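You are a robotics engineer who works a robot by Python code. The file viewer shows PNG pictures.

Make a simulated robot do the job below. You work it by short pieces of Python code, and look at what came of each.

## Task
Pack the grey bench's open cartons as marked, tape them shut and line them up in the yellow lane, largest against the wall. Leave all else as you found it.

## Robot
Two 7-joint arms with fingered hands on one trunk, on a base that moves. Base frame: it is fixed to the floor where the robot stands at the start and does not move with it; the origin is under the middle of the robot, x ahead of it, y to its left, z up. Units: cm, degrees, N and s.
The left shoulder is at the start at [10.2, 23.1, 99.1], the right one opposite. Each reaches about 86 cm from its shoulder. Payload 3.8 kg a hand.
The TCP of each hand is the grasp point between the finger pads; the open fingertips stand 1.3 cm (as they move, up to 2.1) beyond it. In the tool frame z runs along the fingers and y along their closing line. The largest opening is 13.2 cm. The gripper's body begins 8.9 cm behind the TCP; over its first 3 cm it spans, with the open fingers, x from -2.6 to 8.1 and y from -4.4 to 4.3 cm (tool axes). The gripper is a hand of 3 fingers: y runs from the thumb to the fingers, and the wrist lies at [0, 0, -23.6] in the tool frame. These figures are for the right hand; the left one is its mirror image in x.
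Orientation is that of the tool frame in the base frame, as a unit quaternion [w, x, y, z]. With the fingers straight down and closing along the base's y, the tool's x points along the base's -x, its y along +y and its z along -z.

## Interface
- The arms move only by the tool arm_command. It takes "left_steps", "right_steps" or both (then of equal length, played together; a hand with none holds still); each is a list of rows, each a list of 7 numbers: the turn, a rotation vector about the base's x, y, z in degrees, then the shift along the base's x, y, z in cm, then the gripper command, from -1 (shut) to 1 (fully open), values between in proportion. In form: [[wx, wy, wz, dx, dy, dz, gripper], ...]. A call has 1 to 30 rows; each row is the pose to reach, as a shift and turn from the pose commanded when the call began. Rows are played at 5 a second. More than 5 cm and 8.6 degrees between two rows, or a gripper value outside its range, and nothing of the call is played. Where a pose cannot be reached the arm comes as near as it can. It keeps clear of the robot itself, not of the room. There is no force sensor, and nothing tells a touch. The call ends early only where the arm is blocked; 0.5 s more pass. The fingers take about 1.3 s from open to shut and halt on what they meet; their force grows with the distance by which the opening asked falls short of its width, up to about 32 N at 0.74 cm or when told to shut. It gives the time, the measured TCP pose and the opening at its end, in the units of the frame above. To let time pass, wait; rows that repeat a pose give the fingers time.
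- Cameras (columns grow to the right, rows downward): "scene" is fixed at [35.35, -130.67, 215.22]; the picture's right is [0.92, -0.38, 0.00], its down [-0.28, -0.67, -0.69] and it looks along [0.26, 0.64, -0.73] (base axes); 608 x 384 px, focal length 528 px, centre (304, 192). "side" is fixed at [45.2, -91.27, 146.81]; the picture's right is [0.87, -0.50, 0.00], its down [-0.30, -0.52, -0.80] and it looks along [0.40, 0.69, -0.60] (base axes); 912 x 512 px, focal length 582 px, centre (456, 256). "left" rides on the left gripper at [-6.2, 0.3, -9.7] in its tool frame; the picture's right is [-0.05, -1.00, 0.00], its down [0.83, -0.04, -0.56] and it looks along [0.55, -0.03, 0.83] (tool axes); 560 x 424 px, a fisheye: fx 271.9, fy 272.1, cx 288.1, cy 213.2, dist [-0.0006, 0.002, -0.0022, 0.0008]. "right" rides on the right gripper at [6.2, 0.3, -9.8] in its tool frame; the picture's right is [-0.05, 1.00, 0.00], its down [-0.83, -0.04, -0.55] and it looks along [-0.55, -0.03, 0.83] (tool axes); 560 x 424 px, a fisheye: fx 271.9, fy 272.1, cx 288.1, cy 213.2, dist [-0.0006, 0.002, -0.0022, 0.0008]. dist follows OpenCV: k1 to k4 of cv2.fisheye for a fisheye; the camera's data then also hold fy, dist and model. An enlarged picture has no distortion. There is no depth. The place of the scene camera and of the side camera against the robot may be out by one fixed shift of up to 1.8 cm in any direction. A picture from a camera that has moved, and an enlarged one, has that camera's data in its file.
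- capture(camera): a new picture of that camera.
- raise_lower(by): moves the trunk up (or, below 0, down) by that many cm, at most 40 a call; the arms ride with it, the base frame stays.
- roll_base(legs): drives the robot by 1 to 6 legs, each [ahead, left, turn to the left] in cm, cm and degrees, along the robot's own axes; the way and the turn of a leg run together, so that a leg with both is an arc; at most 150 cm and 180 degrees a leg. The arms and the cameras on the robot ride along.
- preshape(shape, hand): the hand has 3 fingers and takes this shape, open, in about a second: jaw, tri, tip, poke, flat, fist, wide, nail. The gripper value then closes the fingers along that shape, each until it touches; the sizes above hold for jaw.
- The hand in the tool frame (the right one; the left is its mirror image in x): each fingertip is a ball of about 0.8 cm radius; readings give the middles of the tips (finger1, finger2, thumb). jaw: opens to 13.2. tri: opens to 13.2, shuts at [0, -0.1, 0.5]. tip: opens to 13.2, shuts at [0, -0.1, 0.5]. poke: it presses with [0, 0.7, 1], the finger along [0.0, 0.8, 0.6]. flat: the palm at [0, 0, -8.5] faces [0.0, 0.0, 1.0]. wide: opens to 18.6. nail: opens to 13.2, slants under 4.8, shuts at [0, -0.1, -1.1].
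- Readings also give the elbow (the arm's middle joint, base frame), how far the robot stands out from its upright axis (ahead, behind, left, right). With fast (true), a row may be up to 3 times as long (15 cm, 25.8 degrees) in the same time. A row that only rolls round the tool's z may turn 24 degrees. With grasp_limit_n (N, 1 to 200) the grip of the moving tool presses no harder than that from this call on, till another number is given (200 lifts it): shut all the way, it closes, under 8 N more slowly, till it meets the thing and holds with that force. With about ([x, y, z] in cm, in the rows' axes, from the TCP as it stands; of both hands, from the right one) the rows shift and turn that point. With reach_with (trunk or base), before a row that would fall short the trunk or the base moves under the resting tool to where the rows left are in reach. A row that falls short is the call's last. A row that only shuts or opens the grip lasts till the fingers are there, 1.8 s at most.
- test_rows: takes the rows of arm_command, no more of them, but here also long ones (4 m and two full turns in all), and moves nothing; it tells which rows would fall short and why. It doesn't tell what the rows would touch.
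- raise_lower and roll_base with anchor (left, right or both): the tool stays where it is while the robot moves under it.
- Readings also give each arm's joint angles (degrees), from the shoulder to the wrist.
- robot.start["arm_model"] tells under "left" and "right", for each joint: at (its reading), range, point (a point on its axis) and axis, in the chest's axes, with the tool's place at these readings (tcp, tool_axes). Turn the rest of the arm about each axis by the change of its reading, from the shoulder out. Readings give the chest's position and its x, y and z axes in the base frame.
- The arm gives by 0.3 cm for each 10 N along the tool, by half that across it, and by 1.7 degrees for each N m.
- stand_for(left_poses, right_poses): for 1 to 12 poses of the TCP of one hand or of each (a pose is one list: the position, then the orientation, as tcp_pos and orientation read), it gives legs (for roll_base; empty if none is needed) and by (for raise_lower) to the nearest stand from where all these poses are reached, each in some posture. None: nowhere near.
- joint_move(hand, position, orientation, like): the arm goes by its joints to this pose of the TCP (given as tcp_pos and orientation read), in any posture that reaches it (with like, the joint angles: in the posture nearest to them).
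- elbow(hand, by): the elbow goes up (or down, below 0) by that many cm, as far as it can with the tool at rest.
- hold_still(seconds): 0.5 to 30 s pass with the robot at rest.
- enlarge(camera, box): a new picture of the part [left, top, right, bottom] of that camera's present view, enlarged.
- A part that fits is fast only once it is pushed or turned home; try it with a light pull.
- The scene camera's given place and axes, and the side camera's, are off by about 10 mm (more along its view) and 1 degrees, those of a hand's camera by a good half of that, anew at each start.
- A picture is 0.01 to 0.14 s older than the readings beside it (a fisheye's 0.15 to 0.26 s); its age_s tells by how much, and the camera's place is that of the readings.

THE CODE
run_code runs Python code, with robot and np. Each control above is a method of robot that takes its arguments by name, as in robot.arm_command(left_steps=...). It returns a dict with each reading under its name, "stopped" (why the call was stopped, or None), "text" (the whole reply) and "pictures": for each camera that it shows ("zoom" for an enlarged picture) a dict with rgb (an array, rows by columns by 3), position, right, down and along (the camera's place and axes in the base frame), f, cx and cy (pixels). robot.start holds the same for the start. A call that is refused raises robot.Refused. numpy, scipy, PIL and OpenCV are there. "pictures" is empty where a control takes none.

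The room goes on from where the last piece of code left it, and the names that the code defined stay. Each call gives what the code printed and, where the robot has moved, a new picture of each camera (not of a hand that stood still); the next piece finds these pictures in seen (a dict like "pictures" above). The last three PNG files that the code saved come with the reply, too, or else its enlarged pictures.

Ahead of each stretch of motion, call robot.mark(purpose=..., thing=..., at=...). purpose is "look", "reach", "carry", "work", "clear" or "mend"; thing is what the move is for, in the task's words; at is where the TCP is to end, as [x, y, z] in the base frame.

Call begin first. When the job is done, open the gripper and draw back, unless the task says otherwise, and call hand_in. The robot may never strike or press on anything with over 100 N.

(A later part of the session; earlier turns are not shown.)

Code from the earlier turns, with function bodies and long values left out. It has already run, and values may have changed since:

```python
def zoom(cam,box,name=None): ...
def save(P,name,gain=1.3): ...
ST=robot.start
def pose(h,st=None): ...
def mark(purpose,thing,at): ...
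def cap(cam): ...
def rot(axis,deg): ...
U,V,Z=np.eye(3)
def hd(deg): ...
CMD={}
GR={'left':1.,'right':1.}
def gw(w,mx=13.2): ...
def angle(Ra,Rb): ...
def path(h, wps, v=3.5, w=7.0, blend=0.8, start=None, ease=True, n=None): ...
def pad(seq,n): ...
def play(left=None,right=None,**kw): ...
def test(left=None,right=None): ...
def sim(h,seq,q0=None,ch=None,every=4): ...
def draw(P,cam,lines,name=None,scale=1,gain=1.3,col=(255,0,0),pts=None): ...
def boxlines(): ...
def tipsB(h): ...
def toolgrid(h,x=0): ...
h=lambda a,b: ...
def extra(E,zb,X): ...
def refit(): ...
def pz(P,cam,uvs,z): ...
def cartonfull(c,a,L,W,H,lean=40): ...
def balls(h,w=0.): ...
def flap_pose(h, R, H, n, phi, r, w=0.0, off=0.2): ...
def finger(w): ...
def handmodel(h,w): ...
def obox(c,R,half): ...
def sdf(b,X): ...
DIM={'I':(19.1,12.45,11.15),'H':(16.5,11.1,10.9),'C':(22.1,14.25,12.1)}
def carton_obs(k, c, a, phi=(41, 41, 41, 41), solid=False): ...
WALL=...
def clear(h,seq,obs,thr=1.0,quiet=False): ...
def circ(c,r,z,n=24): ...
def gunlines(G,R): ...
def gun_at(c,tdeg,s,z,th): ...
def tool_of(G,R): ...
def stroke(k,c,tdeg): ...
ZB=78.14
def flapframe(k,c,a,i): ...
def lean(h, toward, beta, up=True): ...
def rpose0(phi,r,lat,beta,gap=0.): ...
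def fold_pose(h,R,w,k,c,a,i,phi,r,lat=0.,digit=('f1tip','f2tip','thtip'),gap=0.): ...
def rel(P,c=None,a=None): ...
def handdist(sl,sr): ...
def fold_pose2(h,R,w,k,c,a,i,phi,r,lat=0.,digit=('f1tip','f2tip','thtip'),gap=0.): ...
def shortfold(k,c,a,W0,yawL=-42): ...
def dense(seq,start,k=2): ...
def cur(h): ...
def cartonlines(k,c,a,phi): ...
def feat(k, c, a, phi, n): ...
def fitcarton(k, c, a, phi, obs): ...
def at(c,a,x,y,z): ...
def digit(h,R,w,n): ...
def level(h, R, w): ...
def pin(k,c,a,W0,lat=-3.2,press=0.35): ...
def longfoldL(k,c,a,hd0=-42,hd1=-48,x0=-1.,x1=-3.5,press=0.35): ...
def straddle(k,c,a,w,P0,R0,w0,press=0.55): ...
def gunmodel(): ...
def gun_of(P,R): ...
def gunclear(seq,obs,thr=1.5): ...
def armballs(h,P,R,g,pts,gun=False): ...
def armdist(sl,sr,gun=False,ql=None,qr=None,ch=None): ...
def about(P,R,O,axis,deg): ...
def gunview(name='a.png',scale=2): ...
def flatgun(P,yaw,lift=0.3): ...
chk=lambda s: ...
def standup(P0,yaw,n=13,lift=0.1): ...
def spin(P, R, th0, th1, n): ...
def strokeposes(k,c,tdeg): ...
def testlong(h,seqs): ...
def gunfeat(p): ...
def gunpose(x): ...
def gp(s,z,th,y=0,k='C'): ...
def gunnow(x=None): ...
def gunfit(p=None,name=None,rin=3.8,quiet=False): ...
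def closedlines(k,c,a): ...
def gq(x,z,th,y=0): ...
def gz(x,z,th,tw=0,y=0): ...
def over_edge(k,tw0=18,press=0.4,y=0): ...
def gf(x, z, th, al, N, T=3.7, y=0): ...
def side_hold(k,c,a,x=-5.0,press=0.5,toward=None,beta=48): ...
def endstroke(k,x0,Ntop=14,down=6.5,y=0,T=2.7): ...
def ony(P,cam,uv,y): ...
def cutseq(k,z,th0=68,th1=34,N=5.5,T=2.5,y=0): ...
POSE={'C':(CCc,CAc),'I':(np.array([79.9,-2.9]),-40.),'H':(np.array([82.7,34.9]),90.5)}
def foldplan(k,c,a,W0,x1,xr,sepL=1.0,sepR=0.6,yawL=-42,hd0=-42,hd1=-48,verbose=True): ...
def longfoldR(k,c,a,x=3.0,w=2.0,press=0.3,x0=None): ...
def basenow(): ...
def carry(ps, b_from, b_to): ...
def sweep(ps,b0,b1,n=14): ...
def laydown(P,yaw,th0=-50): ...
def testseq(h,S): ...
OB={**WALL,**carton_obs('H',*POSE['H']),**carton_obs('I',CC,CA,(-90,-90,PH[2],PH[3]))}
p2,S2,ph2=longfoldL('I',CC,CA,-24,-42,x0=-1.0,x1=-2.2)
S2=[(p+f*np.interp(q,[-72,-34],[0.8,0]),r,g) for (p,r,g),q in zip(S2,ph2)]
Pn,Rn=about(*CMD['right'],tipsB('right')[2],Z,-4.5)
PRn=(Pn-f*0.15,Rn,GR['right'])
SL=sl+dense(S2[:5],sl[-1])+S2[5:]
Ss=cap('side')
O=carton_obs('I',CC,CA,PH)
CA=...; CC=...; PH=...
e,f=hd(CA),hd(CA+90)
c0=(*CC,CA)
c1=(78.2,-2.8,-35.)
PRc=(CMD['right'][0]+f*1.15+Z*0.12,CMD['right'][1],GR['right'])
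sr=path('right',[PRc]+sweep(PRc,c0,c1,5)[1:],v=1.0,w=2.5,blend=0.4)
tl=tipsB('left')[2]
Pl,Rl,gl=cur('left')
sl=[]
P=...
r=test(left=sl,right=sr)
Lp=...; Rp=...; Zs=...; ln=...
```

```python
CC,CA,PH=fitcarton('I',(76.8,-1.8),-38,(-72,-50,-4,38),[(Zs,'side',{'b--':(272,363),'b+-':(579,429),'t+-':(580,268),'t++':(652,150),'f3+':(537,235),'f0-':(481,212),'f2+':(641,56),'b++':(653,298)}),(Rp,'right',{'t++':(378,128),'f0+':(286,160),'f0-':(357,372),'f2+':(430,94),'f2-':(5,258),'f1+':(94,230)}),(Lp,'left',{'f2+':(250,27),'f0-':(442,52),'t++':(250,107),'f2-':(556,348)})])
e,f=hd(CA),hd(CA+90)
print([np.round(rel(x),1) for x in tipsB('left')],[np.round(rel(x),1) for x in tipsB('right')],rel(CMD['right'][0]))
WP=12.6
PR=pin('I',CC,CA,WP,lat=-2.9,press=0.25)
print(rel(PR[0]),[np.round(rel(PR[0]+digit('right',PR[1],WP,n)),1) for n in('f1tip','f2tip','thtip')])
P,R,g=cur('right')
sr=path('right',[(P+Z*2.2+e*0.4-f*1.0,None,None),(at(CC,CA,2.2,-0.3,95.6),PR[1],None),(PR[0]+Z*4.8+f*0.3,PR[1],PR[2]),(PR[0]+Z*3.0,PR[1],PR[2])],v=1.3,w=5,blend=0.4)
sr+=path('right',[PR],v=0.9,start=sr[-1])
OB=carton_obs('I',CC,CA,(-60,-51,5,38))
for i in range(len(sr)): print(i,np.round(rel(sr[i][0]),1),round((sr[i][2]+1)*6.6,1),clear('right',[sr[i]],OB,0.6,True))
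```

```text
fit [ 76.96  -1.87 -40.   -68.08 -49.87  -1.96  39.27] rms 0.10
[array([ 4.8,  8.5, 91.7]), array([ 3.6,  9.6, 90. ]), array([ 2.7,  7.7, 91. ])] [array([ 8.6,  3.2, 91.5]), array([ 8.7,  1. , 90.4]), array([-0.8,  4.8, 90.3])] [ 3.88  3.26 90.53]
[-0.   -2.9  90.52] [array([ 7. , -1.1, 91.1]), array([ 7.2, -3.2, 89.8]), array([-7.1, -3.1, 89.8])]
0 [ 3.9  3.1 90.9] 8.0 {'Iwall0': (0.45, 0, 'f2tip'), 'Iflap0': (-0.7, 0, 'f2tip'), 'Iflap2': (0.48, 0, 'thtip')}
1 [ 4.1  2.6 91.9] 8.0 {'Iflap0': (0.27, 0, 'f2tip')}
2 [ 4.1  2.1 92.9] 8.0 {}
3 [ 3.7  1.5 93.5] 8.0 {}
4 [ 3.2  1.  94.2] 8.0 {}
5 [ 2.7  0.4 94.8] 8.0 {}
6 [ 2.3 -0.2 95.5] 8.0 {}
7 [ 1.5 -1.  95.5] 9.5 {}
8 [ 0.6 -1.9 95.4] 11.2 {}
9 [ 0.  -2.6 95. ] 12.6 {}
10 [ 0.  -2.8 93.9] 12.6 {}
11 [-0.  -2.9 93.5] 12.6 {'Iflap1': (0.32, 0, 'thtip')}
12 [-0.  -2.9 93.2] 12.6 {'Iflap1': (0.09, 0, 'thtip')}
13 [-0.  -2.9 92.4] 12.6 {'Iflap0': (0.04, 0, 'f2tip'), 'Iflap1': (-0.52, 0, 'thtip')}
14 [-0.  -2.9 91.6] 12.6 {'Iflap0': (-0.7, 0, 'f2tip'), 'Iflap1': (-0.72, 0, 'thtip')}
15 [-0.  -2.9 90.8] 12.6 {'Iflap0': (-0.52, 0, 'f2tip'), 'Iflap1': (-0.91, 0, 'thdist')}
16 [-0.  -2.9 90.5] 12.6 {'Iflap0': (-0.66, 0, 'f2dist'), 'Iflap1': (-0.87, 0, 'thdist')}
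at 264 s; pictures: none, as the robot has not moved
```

```python
PR=pin('I',CC,CA,WP,lat=-2.9,press=0.45)
sr=path('right',[(P+Z*2.2+e*0.4-f*1.0,None,None),(at(CC,CA,2.2,-0.3,95.6),PR[1],None),(PR[0]+Z*5.0+f*0.3-e*0.3,PR[1],PR[2]),(PR[0]+Z*3.4-e*0.3,PR[1],PR[2])],v=1.3,w=5,blend=0.4)
sr+=path('right',[PR],v=0.9,start=sr[-1])
p2,S2,ph2=longfoldL('I',CC,CA,-28,-42,x0=-0.5,x1=-2.2)
Pl=CMD['left'][0];st=(S2[2][0]+f*0.8,*S2[2][1:])
sl=path('left',[(Pl+f*1.6+Z*0.6,None,None),st],v=1.0,w=4)
print(rel(st[0]),handdist(pad(sl,len(sr)),sr));clear('left',sl,carton_obs('I',CC,CA,(None,None,10,None)),1.5)
r=test(left=sl,right=sr)
if 'every row' in r['text']:
    mark('mend','end flaps of the incense carton',sr[-1][0]);ok=play(left=sl,right=sr)
    print([np.round(rel(x),1) for x in tipsB('right')])
    ln=cartonlines('I',CC,CA,(-90,-90,5,39));Rp=cap('right');Lp=cap('left');Zs=zoom('side',[290,170,470,330])
    draw(Lp,'left',ln,'a.png',2);draw(Rp,'right',ln,'b.png',2);draw(Zs,'side',ln,'c.png',1)
```

```text
[ 2.06 11.96 94.05] (1.82, 0, 'thdip', 'thtip')
left clearance {'Iflap2': (-0.23, 0, 'thdip')}
every row is in reach
left fingertips at the last pose, as now bent (base frame): [[87.8, -4.5, 94.6], [87.4, -3.1, 92.7], [85.5, -4.1, 93.8]]
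right fingertips at the last pose, as now bent (base frame): [[78.5, -14.6, 90.7], [77.6, -16.5, 89.5], [70.7, -8.9, 89.8]]
left err [ 0.07  0.1  -0.01] 0.2 w 0.3
right err [ 0.05 -0.06  0.49] 0.3 w 12.65
[array([ 7. , -1.1, 91.3]), array([ 7.3, -3.2, 90. ]), array([-7. , -3.2, 90.1])]
at 269 s; pictures: scene, right, left, side, a.png, b.png, c.png
```

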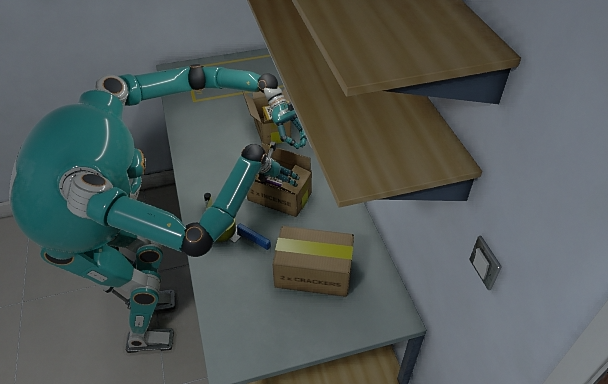

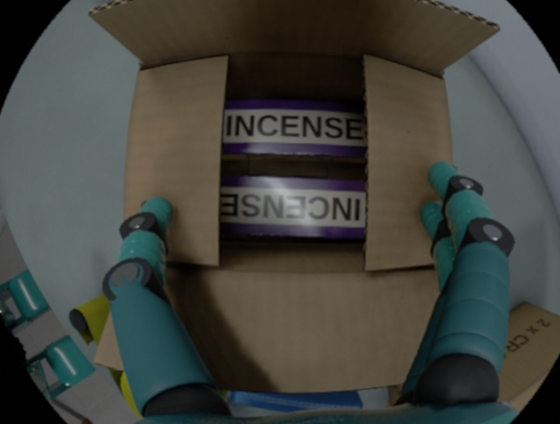

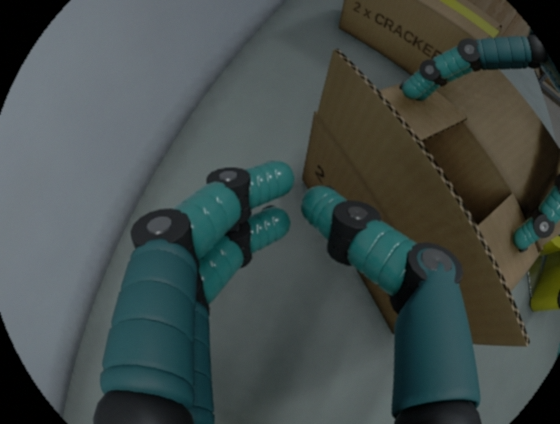

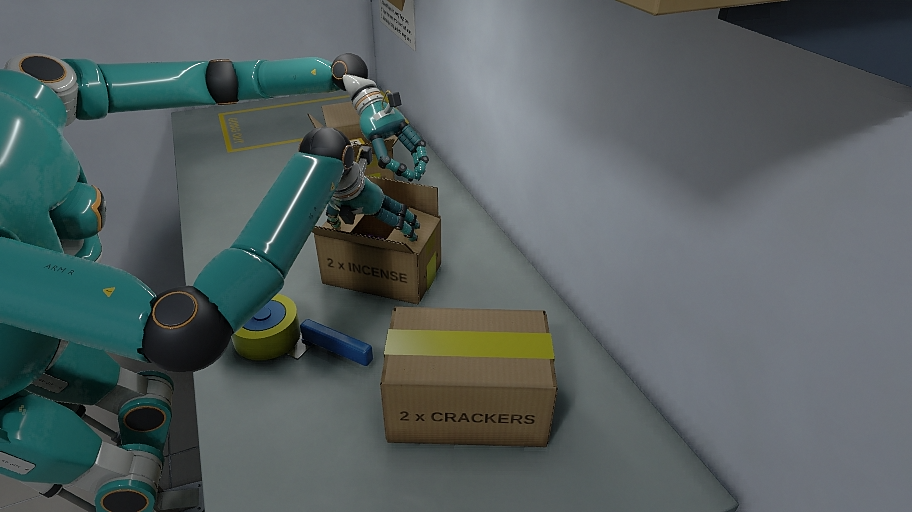

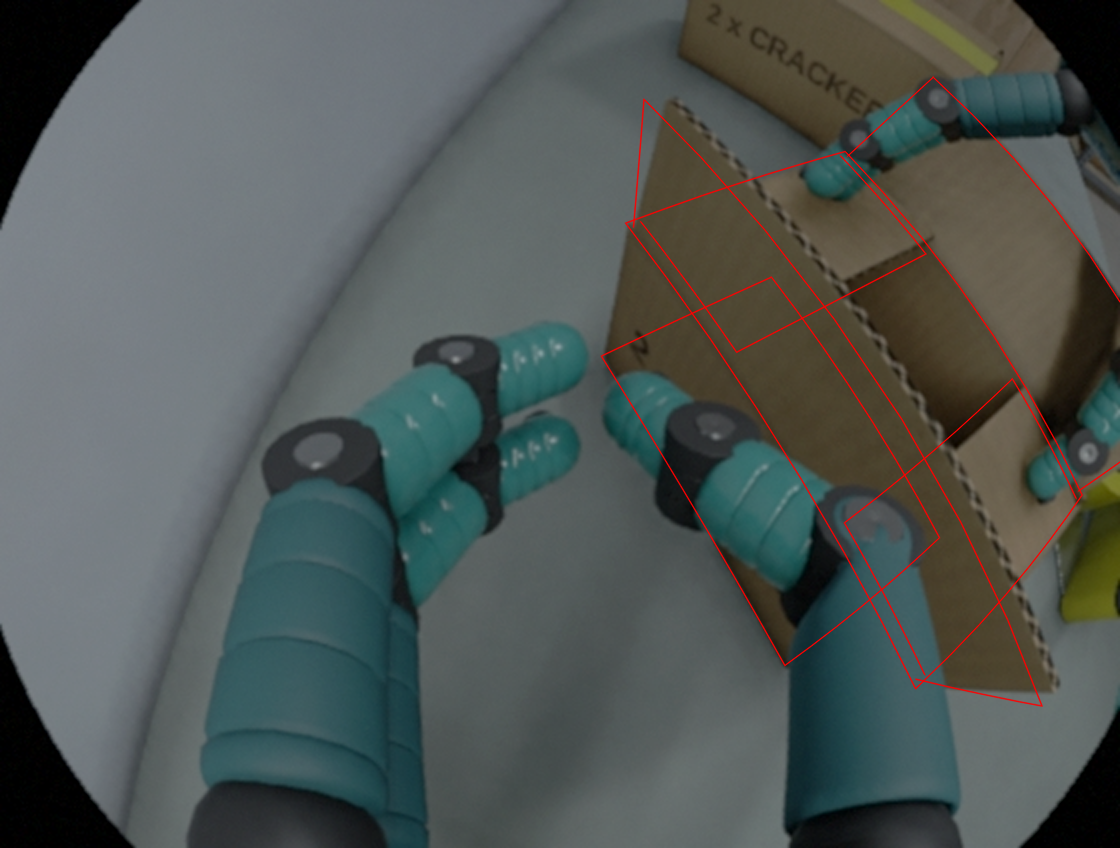

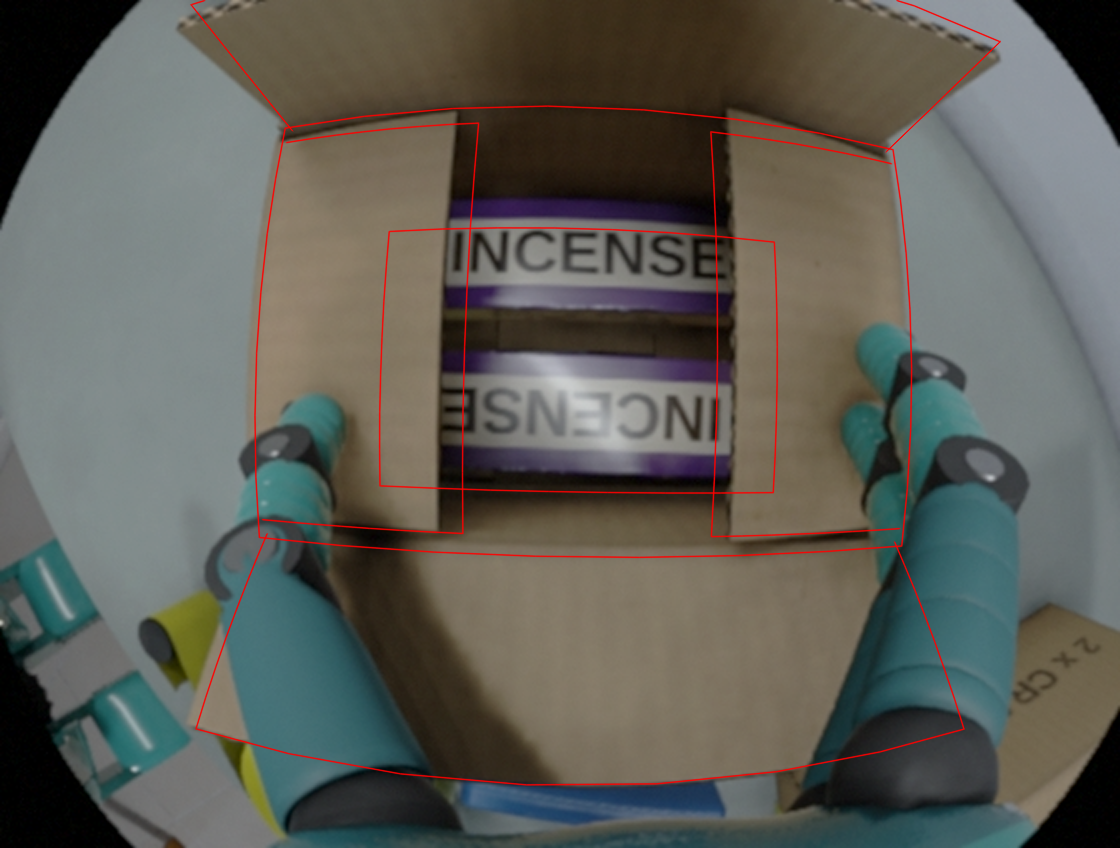

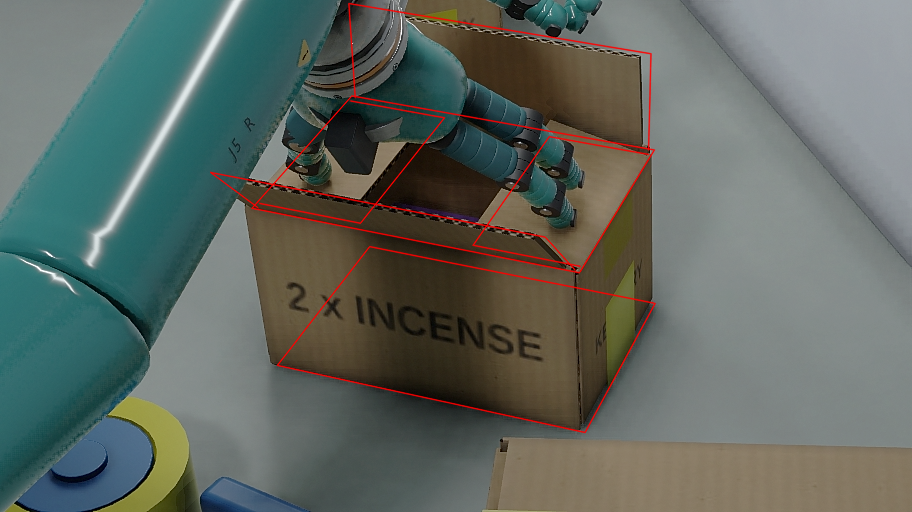

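```python
WP=9.8
PR2=pin('I',CC,CA,WP,lat=-2.9,press=0.7)
sr=path('right',[PR2],n=5)
S2=[(p+f*np.interp(q,[-72,-34],[0.8,0]),r,g) for (p,r,g),q in zip(S2,ph2)];S2[-1]=(S2[-1][0]+Z*0.1,*S2[-1][1:])
sl=path('left',[S2[3]],n=5)
mark('work','long flap of the incense carton',S2[-1][0]);ok=play(left=sl,right=sr)
print([np.round(rel(x),1) for x in tipsB('right')])
ln=cartonlines('I',CC,CA,(-90,-90,-2,39));Rp=cap('right');Zs=zoom('side',[290,170,470,330])
draw(Rp,'right',ln,'b.png',2);draw(Zs,'side',ln,'c.png',1);
```

```text
left err [ 0.24 -0.    0.07] 0.2 w 0.3
right err [ 0.06 -0.13  0.14] 0.2 w 6.59
[array([ 4.4, -1.2, 90.5]), array([ 4.4, -3.4, 89.3]), array([-3.7, -3. , 89.6])]
at 270 s; pictures: scene, right, left, side, b.png, c.png
```

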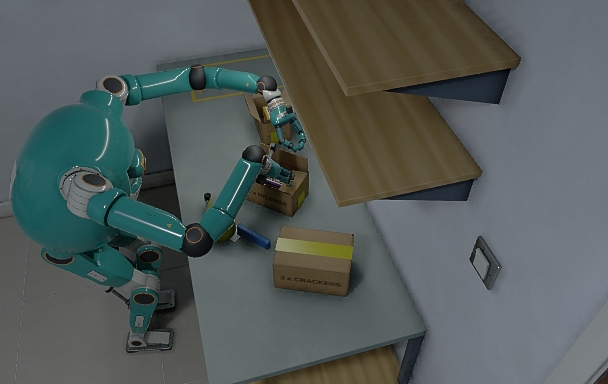

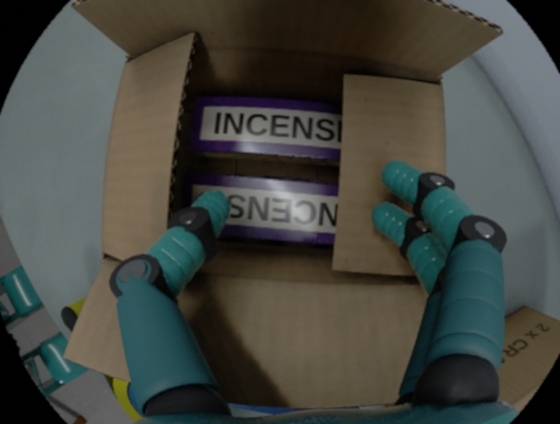

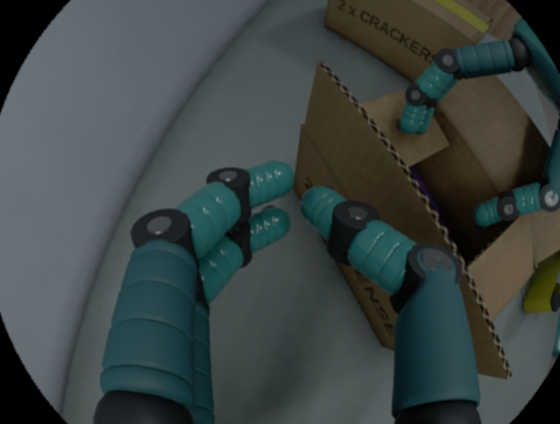

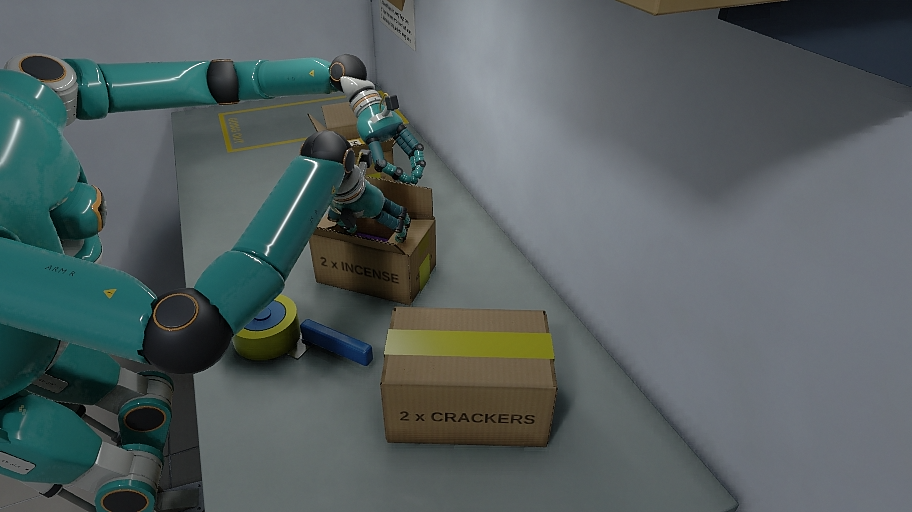

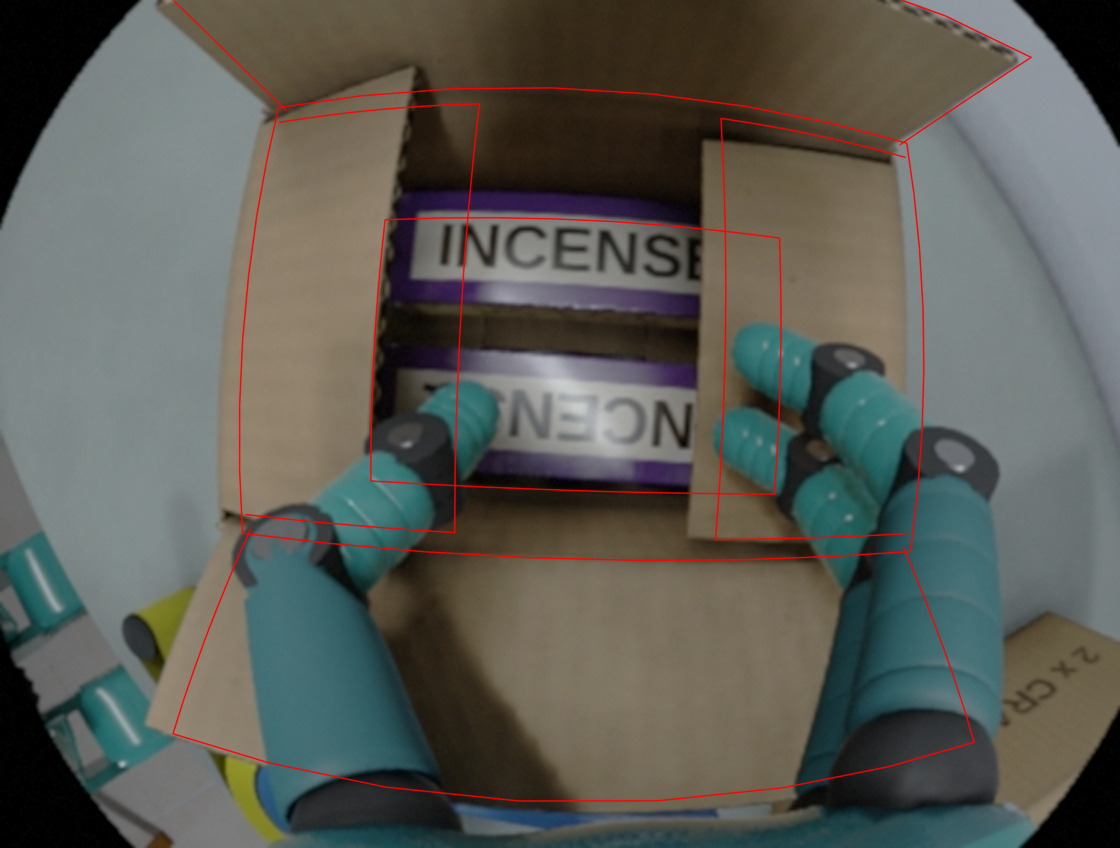

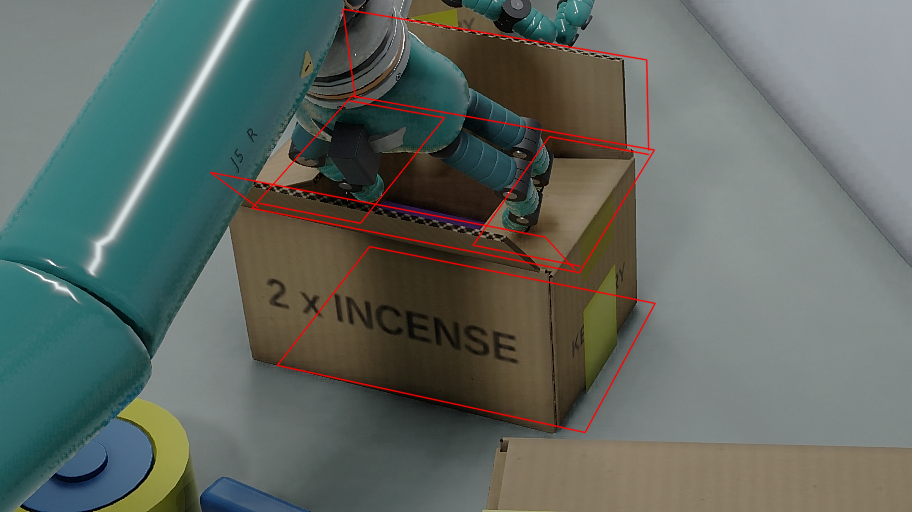

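```python
CC,CA,PH=fitcarton('I',CC,CA,(-100,-70,-2,39),[(Zs,'side',{'b--':(253,359),'b+-':(554,432),'t+-':(554,270),'t++':(635,152),'f3+':(503,236),'f2+':(623,59),'b++':(637,301)}),(Rp,'right',{'t++':(445,77),'f0+':(351,70),'f0-':(344,268),'f2+':(509,29),'f1+':(207,33),'t-+':(131,58),'t--':(110,256),'f3-':(73,361)})])
e,f=hd(CA),hd(CA+90);print([np.round(rel(x),1) for x in tipsB('right')],ST['right_width'],GR)
WP=12.2
PR=pin('I',CC,CA,WP,lat=-2.9,press=0.9)
P,R,g=cur('right')
sr=path('right',[(P+Z*2.0+e*0.3,None,None),(PR[0]+Z*4.6+e*0.6,PR[1],None),(PR[0]+Z*4.8,PR[1],PR[2])],v=1.3,w=5,blend=0.3)
sr+=[sr[-1]]
sr+=path('right',[PR],v=1.0,start=sr[-1])
mark('mend','end flaps of the incense carton',sr[-1][0]);ok=play(right=sr)
print([np.round(rel(x),1) for x in tipsB('right')])
ln=cartonlines('I',CC,CA,(-90,-90,-2,39));Rp=cap('right');Zs=zoom('side',[290,170,470,330])
draw(Rp,'right',ln,'b.png',2);draw(Zs,'side',ln,'c.png',1);
```

```text
fit [ 76.13  -1.49 -41.91 -95.57 -67.74  -0.48  42.35] rms 0.15
[array([ 5.3, -0.8, 90.5]), array([ 5.4, -2.9, 89.3]), array([-2.8, -2.9, 89.6])] 6.59 {'left': -0.9545454545454546, 'right': 0.4848484848484851}
right err [-0.15  0.1   0.65] 1.4 w 12.27
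[array([ 6.6, -1.1, 91.2]), array([ 7.1, -3.1, 90. ]), array([-7.1, -3.3, 89.7])]
at 274 s; pictures: scene, right, side, b.png, c.png
```

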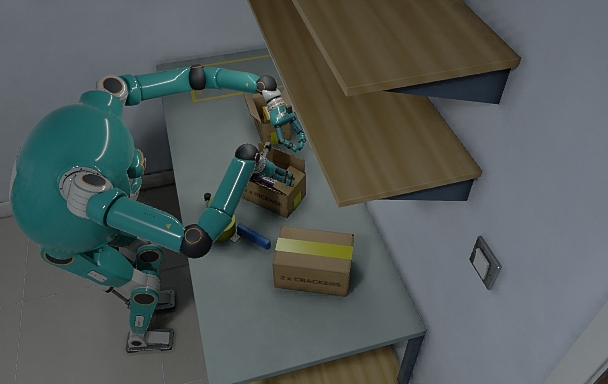

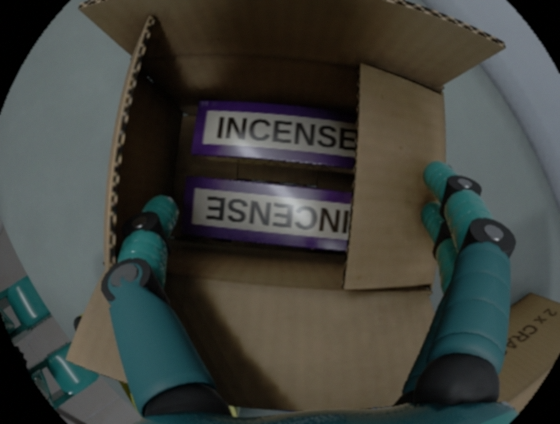

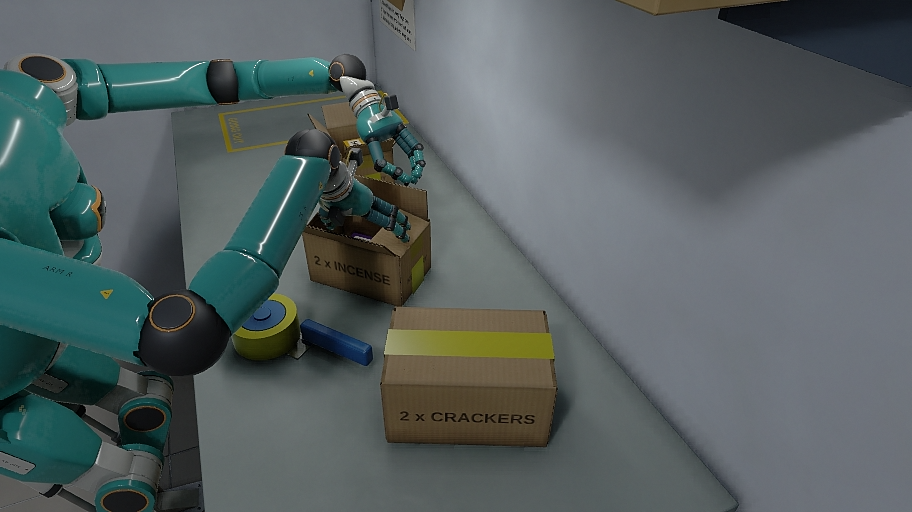

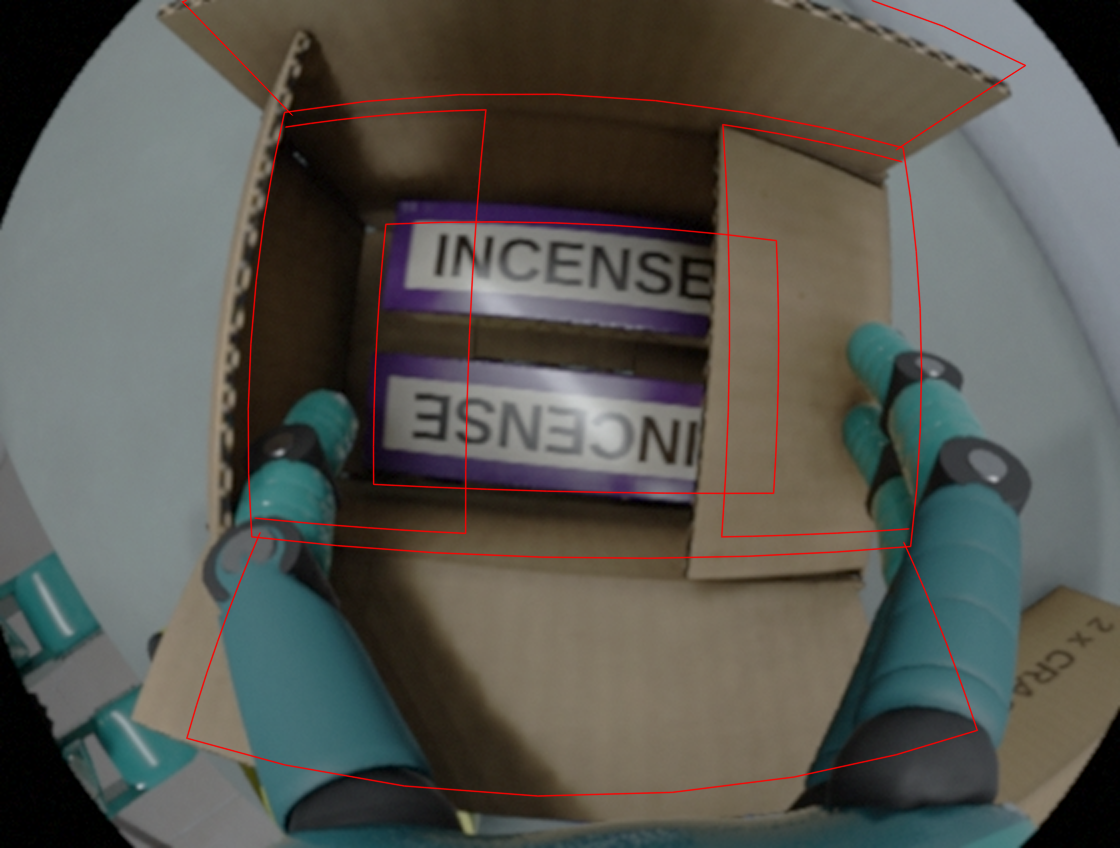

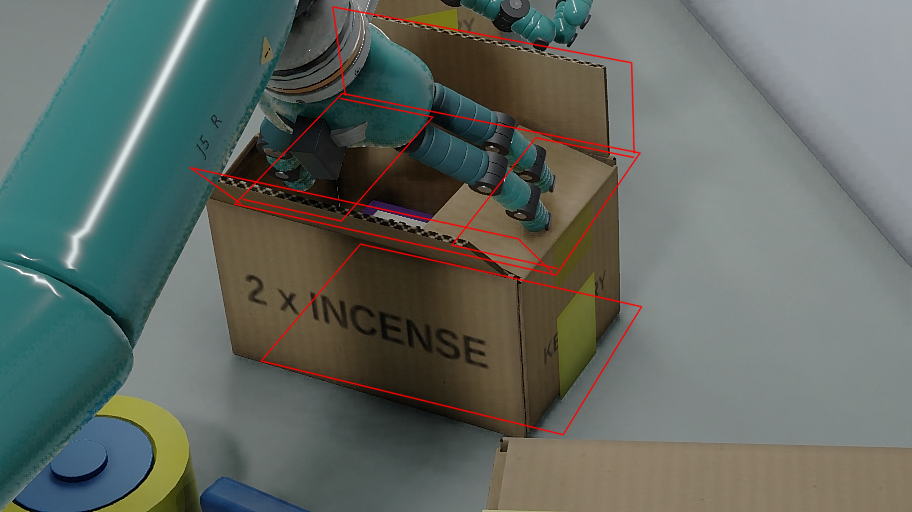

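```python
CC,CA,PH=fitcarton('I',CC,CA,(-80,-20,-2,40),[(Zs,'side',{'b--':(233,353),'t+-':(521,279),'t++':(617,162),'f3+':(470,244),'f2+':(605,67),'b++':(620,314),'t--':(208,196)}),(Rp,'right',{'t++':(444,91),'f0+':(361,62),'f0-':(344,289),'f2+':(505,45),'f1+':(151,16),'f2-':(80,6),'t+-':(432,288),'f3-':(68,360)})])
e,f=hd(CA),hd(CA+90);print([np.round(rel(x),1) for x in tipsB('right')],rel(CMD['left'][0]))
tp=tipsB('right')[1];P,R,g=cur('right')
up=[(*about(P+Z*0.15*min(1,t/10),R,tp-Z*0.4,f,t),g) for t in (3,8,14,20,25,27)]
print('thumb',rel(up[-1][0]+digit('right',up[-1][1],WP,'thtip')))
F_=DIM['I'][1]/2;phs=[-12,-24,-36,-48,-60,-72];S1=[]
for p in phs:
    Rl=lean('left',CA-42,np.interp(p,[-95,0,41],[45,52,55]))
    S1.append((fold_pose2('left',Rl,0.3,'I',CC,CA,1,p,np.interp(p,[-95,0,41],[F_-2.4,F_-1.4,F_-0.6]),np.interp(p,[-75,-20],[1.2,0.2])),Rl,gw(0.3)))
sl=path('left',[(at(CC,CA,-5,12.5,96.5),None,None),(at(CC,CA,-14.5,8,96),S1[0][1],None),(S1[0][0]-e*2.2+f*1.0,None,None),(S1[0][0]-e*0.6,None,None)],v=3,w=6,blend=0.6)
OB={**WALL,**carton_obs('H',*POSE['H']),**carton_obs('I',CC,CA,PH)}
clear('left',sl,OB,1.6);clear('left',S1,lambda i:carton_obs('I',CC,CA,(PH[0],phs[i],PH[2],PH[3])),1.6)
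clear('right',up,OB,1.2);clear('right',[up[-1]]*6,lambda i:carton_obs('I',CC,CA,(None,phs[i],None,None)),3)
print([np.round(rel(s[0]),1).tolist() for s in S1],handdist(S1,[up[-1]]*6),handdist(sl,pad(up,len(sl))))
test(left=sl+S1,right=up);
```

```text
fit [ 74.84  -1.16 -45.23 -75.37 -37.19  -1.    39.63] rms 0.09
[array([ 7.7,  0. , 91.2]), array([ 8.4, -2. , 90. ]), array([-5.8, -3. , 89.7])] [ 3.2  11.04 94.22]
thumb [-4.16 -2.86 95.66]
left clearance {}
left clearance {'Iflap1': (-0.0, 5, 'f2tip'), 'Iflap2': (-0.77, 5, 'f2pip')}
right clearance {'Iwall0': (0.09, 5, 'f2dist'), 'Iflap0': (-0.73, 5, 'f2tip'), 'Iflap1': (-0.54, 1, 'thdip')}
right clearance {'Iwall0': (0.09, 5, 'f2dist'), 'Iflap1': (1.35, 2, 'thtip'), 'Iwall3': (2.19, 5, 'f2dip')}
[[-10.5, -0.8, 94.8], [-9.1, -1.1, 94.9], [-7.9, -1.1, 94.6], [-7.2, -0.8, 94.1], [-6.5, -0.5, 93.4], [-6.1, -0.1, 92.7]] (1.09, 3, 'f1tip', 'thtip') (4.24, 11, 'f1tip', 'thtip')
every row is in reach
left fingertips at the last pose, as now bent (base frame): [[71.4, -6.0, 93.1], [71.6, -4.4, 91.4], [69.4, -4.9, 92.4]]
right fingertips at the last pose, as now bent (base frame): [[79.5, -16.0, 90.6], [77.9, -17.3, 89.3], [69.3, -8.0, 95.8]]
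at 274 s; pictures: scene, side
```

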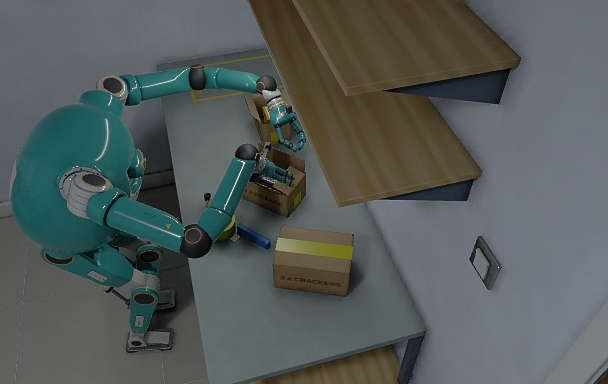

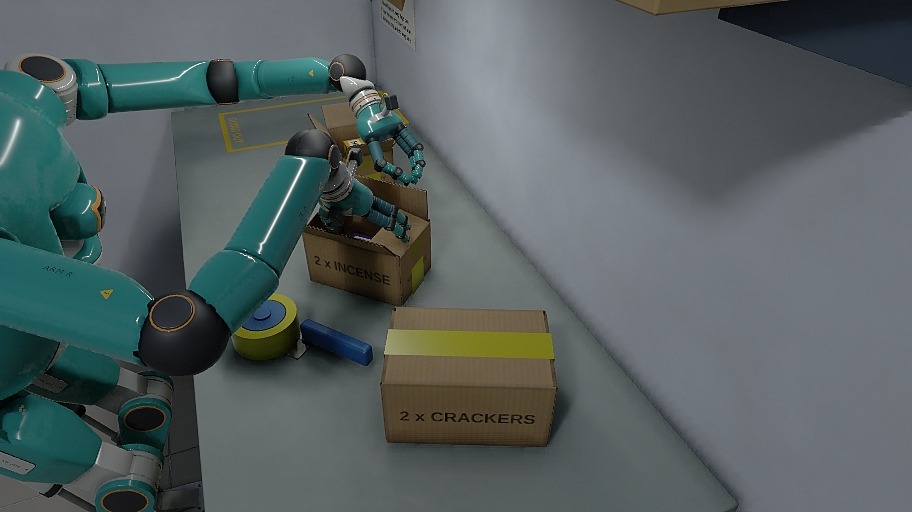

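```python
def pin2(k,c,a,w,xt,zt,zf,lat=-2.9):
    # thumb tip at (xt,zt), lower finger's tip at height zf
    R0=level('right',lean('right',a+90,32),w);dt,df=digit('right',R0,w,'thtip'),digit('right',R0,w,'f2tip')
    t=np.degrees(np.arcsin((zt-zf)/((df-dt)@hd(a))));R=rot(hd(a+90),t)@R0;dt=digit('right',R,w,'thtip');df=digit('right',R,w,'f2tip')
    return at(c,a,xt,lat-(df-dt)@hd(a+90)/2,zt)-dt,R,gw(w)
WP=13.0
hv=pin2('I',CC,CA,WP,-7.5,96.0,94.2)
sr=path('right',[(P+Z*2.5+e*0.5,None,None),(pin2('I',CC,CA,12.2,-5.0,96.2,94.4)[0],hv[1],None),hv],v=1.5,w=5,blend=0.3)
OB=carton_obs('I',CC,CA,(-55,-37,-1,40))
for i in range(len(sr)): print(i,np.round(rel(sr[i][0]+digit('right',sr[i][1],(sr[i][2]+1)*6.6,'thtip')),1),clear('right',[sr[i]],OB,1.0,True))
print(handdist([cur('left')]*len(sr),sr))
mark('mend','end flaps of the incense carton',sr[-1][0]);ok=play(right=sr)
print([np.round(rel(x),1) for x in tipsB('right')])
ln=cartonlines('I',CC,CA,(-55,-37,-1,40));Rp=cap('right');Zs=zoom('side',[290,170,470,330]);Lp=cap('left')
draw(Rp,'right',ln,'b.png',2);draw(Zs,'side',ln,'c.png',1);draw(Lp,'left',ln,'a.png',2);
```

```text
0 [-5.5 -2.9 89.6] {'Iwall0': (0.12, 0, 'f2tip'), 'Iflap0': (-0.58, 0, 'f2tip'), 'Iflap1': (0.21, 0, 'thmid')}
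1 [-5.2 -2.9 90.7] {'Iwall0': (0.77, 0, 'f2tip'), 'Iflap0': (-0.24, 0, 'f2tip'), 'Iflap1': (-0.24, 0, 'thdip')}
2 [-5.  -2.9 92.1] {'Iflap0': (0.83, 0, 'f2tip'), 'Iflap1': (-0.87, 0, 'thdip')}
3 [-5.  -2.9 93.6] {'Iflap1': (-0.17, 0, 'thdist')}
4 [-5.  -2.9 95.2] {'Iflap1': (0.46, 0, 'thtip')}
5 [-5.6 -2.9 96.1] {}
6 [-7.  -2.9 96. ] {}
7 [-7.5 -2.9 96. ] {}
(9.6, 7, 'thdip', 'f1tip')
right err [ 0.06  0.12 -0.09] 0.1 w 13.11
[array([ 7. , -0.7, 95.4]), array([ 7. , -2.7, 94.1]), array([-7.7, -2.9, 96. ])]
at 276 s; pictures: scene, right, side, b.png, c.png, a.png
```

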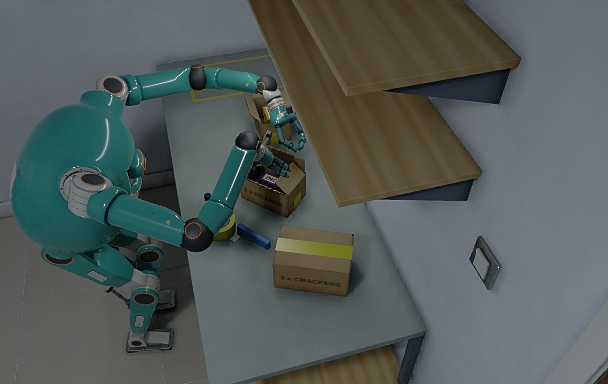

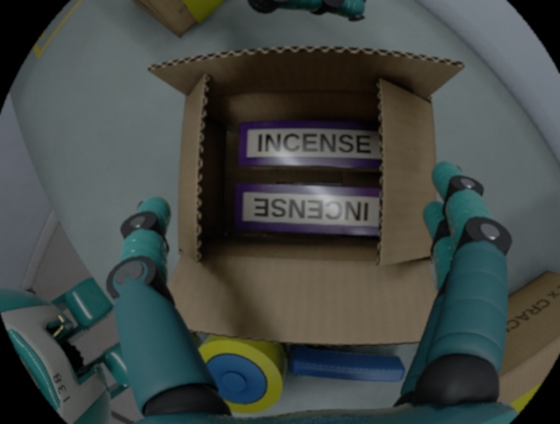

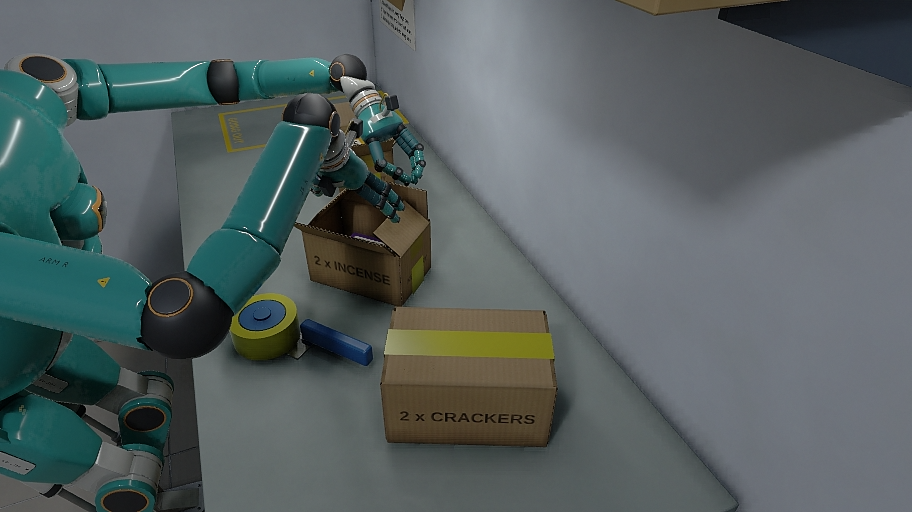

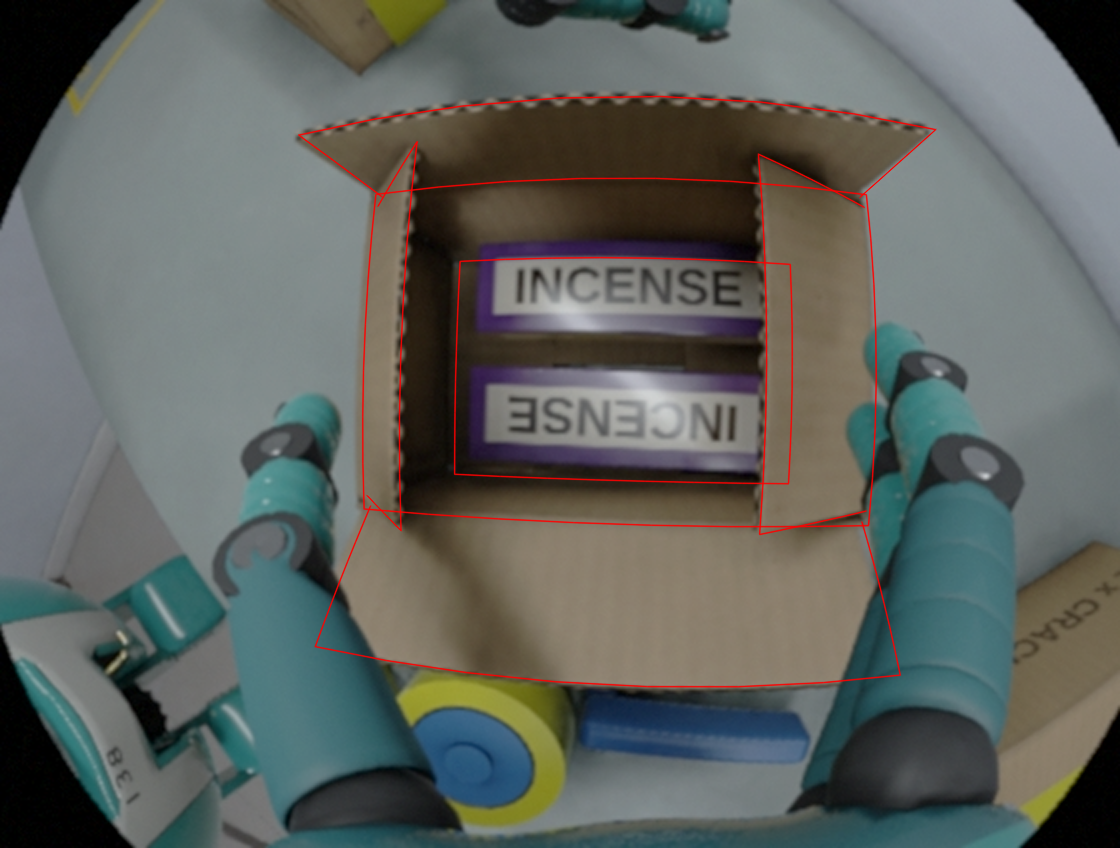

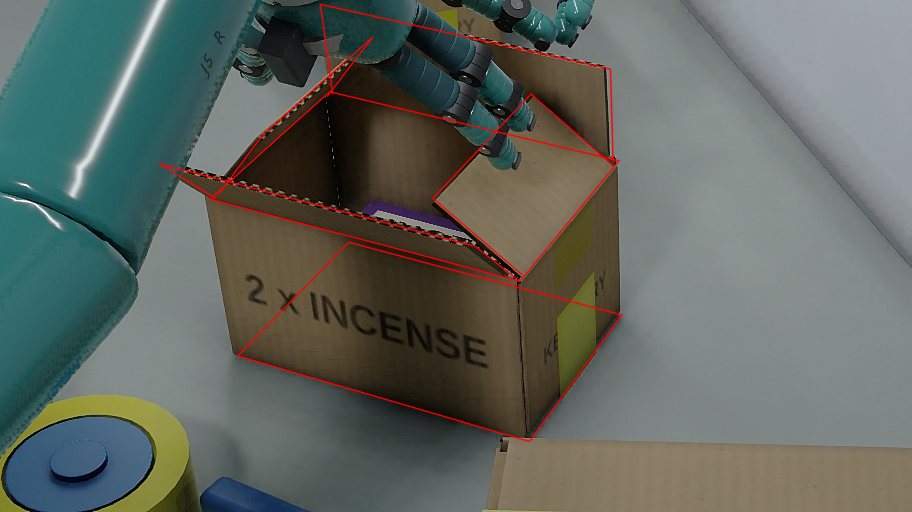

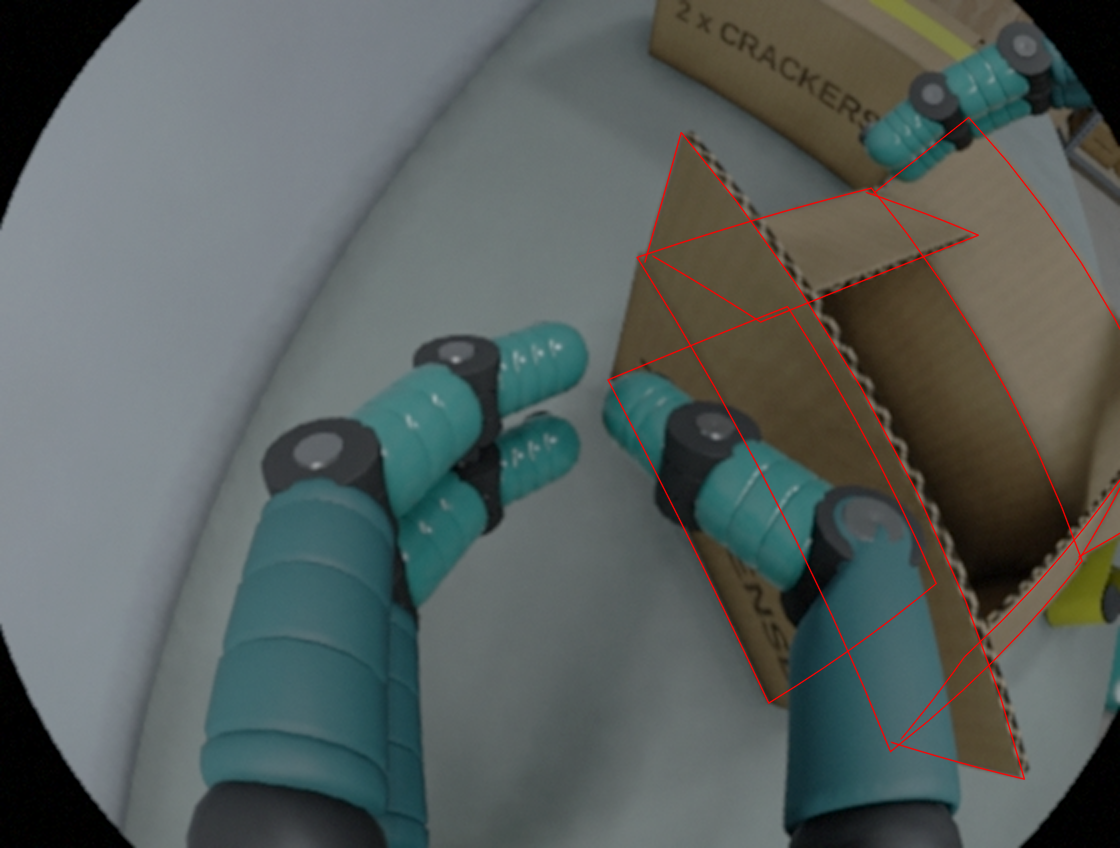

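```python
def pinseq(k,c,a,w,ph1,ph0,zend=-0.1):
    L,W,H=DIM[k];zh=ZB+H;x=(w+1.6)/2;d=L/2-0.15-x;S=[]
    for t in (-0.12,0,0.2,0.4,0.6,0.8,1.0):
        p1,p0=(np.radians(-p+(90+p)*t) for p in (ph1,ph0));rr=0.95-0.45*max(t,0)-(0.5-zend)*max(t,0)**2
        S.append(pin2(k,c,a,w,-x,zh+(rr+d*np.cos(p1))/np.sin(p1),zh+(rr+d*np.cos(p0))/np.sin(p0)))
    return S
S=pinseq('I',CC,CA,13.0,-37,-55)
print([(round(float((p+digit('right',r,13,'thtip'))[2]),1),round(float((p+digit('right',r,13,'f2tip'))[2]),1),round(float(rel(p+digit('right',r,13,'f2tip'))[0]),1)) for p,r,g in S])
S=[(p,r,GR['right']) for p,r,g in S]
mark('work','end flaps of the incense carton',S[-1][0]);ok=play(right=S[:2]+dense(S[2:],S[1],1)+S[-1:])
print([np.round(rel(x),1) for x in tipsB('right')])
ln=cartonlines('I',CC,CA,(-90,-90,-1,40));Rp=cap('right');Zs=zoom('side',[290,170,470,330])
draw(Rp,'right',ln,'b.png',2);draw(Zs,'side',ln,'c.png',1);
```

```text
[(94.7, 92.2, 7.1), (93.7, 91.9, 7.2), (92.3, 91.4, 7.3), (91.4, 90.8, 7.3), (90.6, 90.3, 7.3), (89.9, 89.8, 7.3), (89.2, 89.2, 7.3)]
right err [0.06 0.15 0.74] 0.8 w 13.12
[array([ 7.1, -0.7, 91.2]), array([ 7.3, -2.7, 89.9]), array([-7.5, -2.8, 90. ])]
at 278 s; pictures: scene, right, side, b.png, c.png
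```

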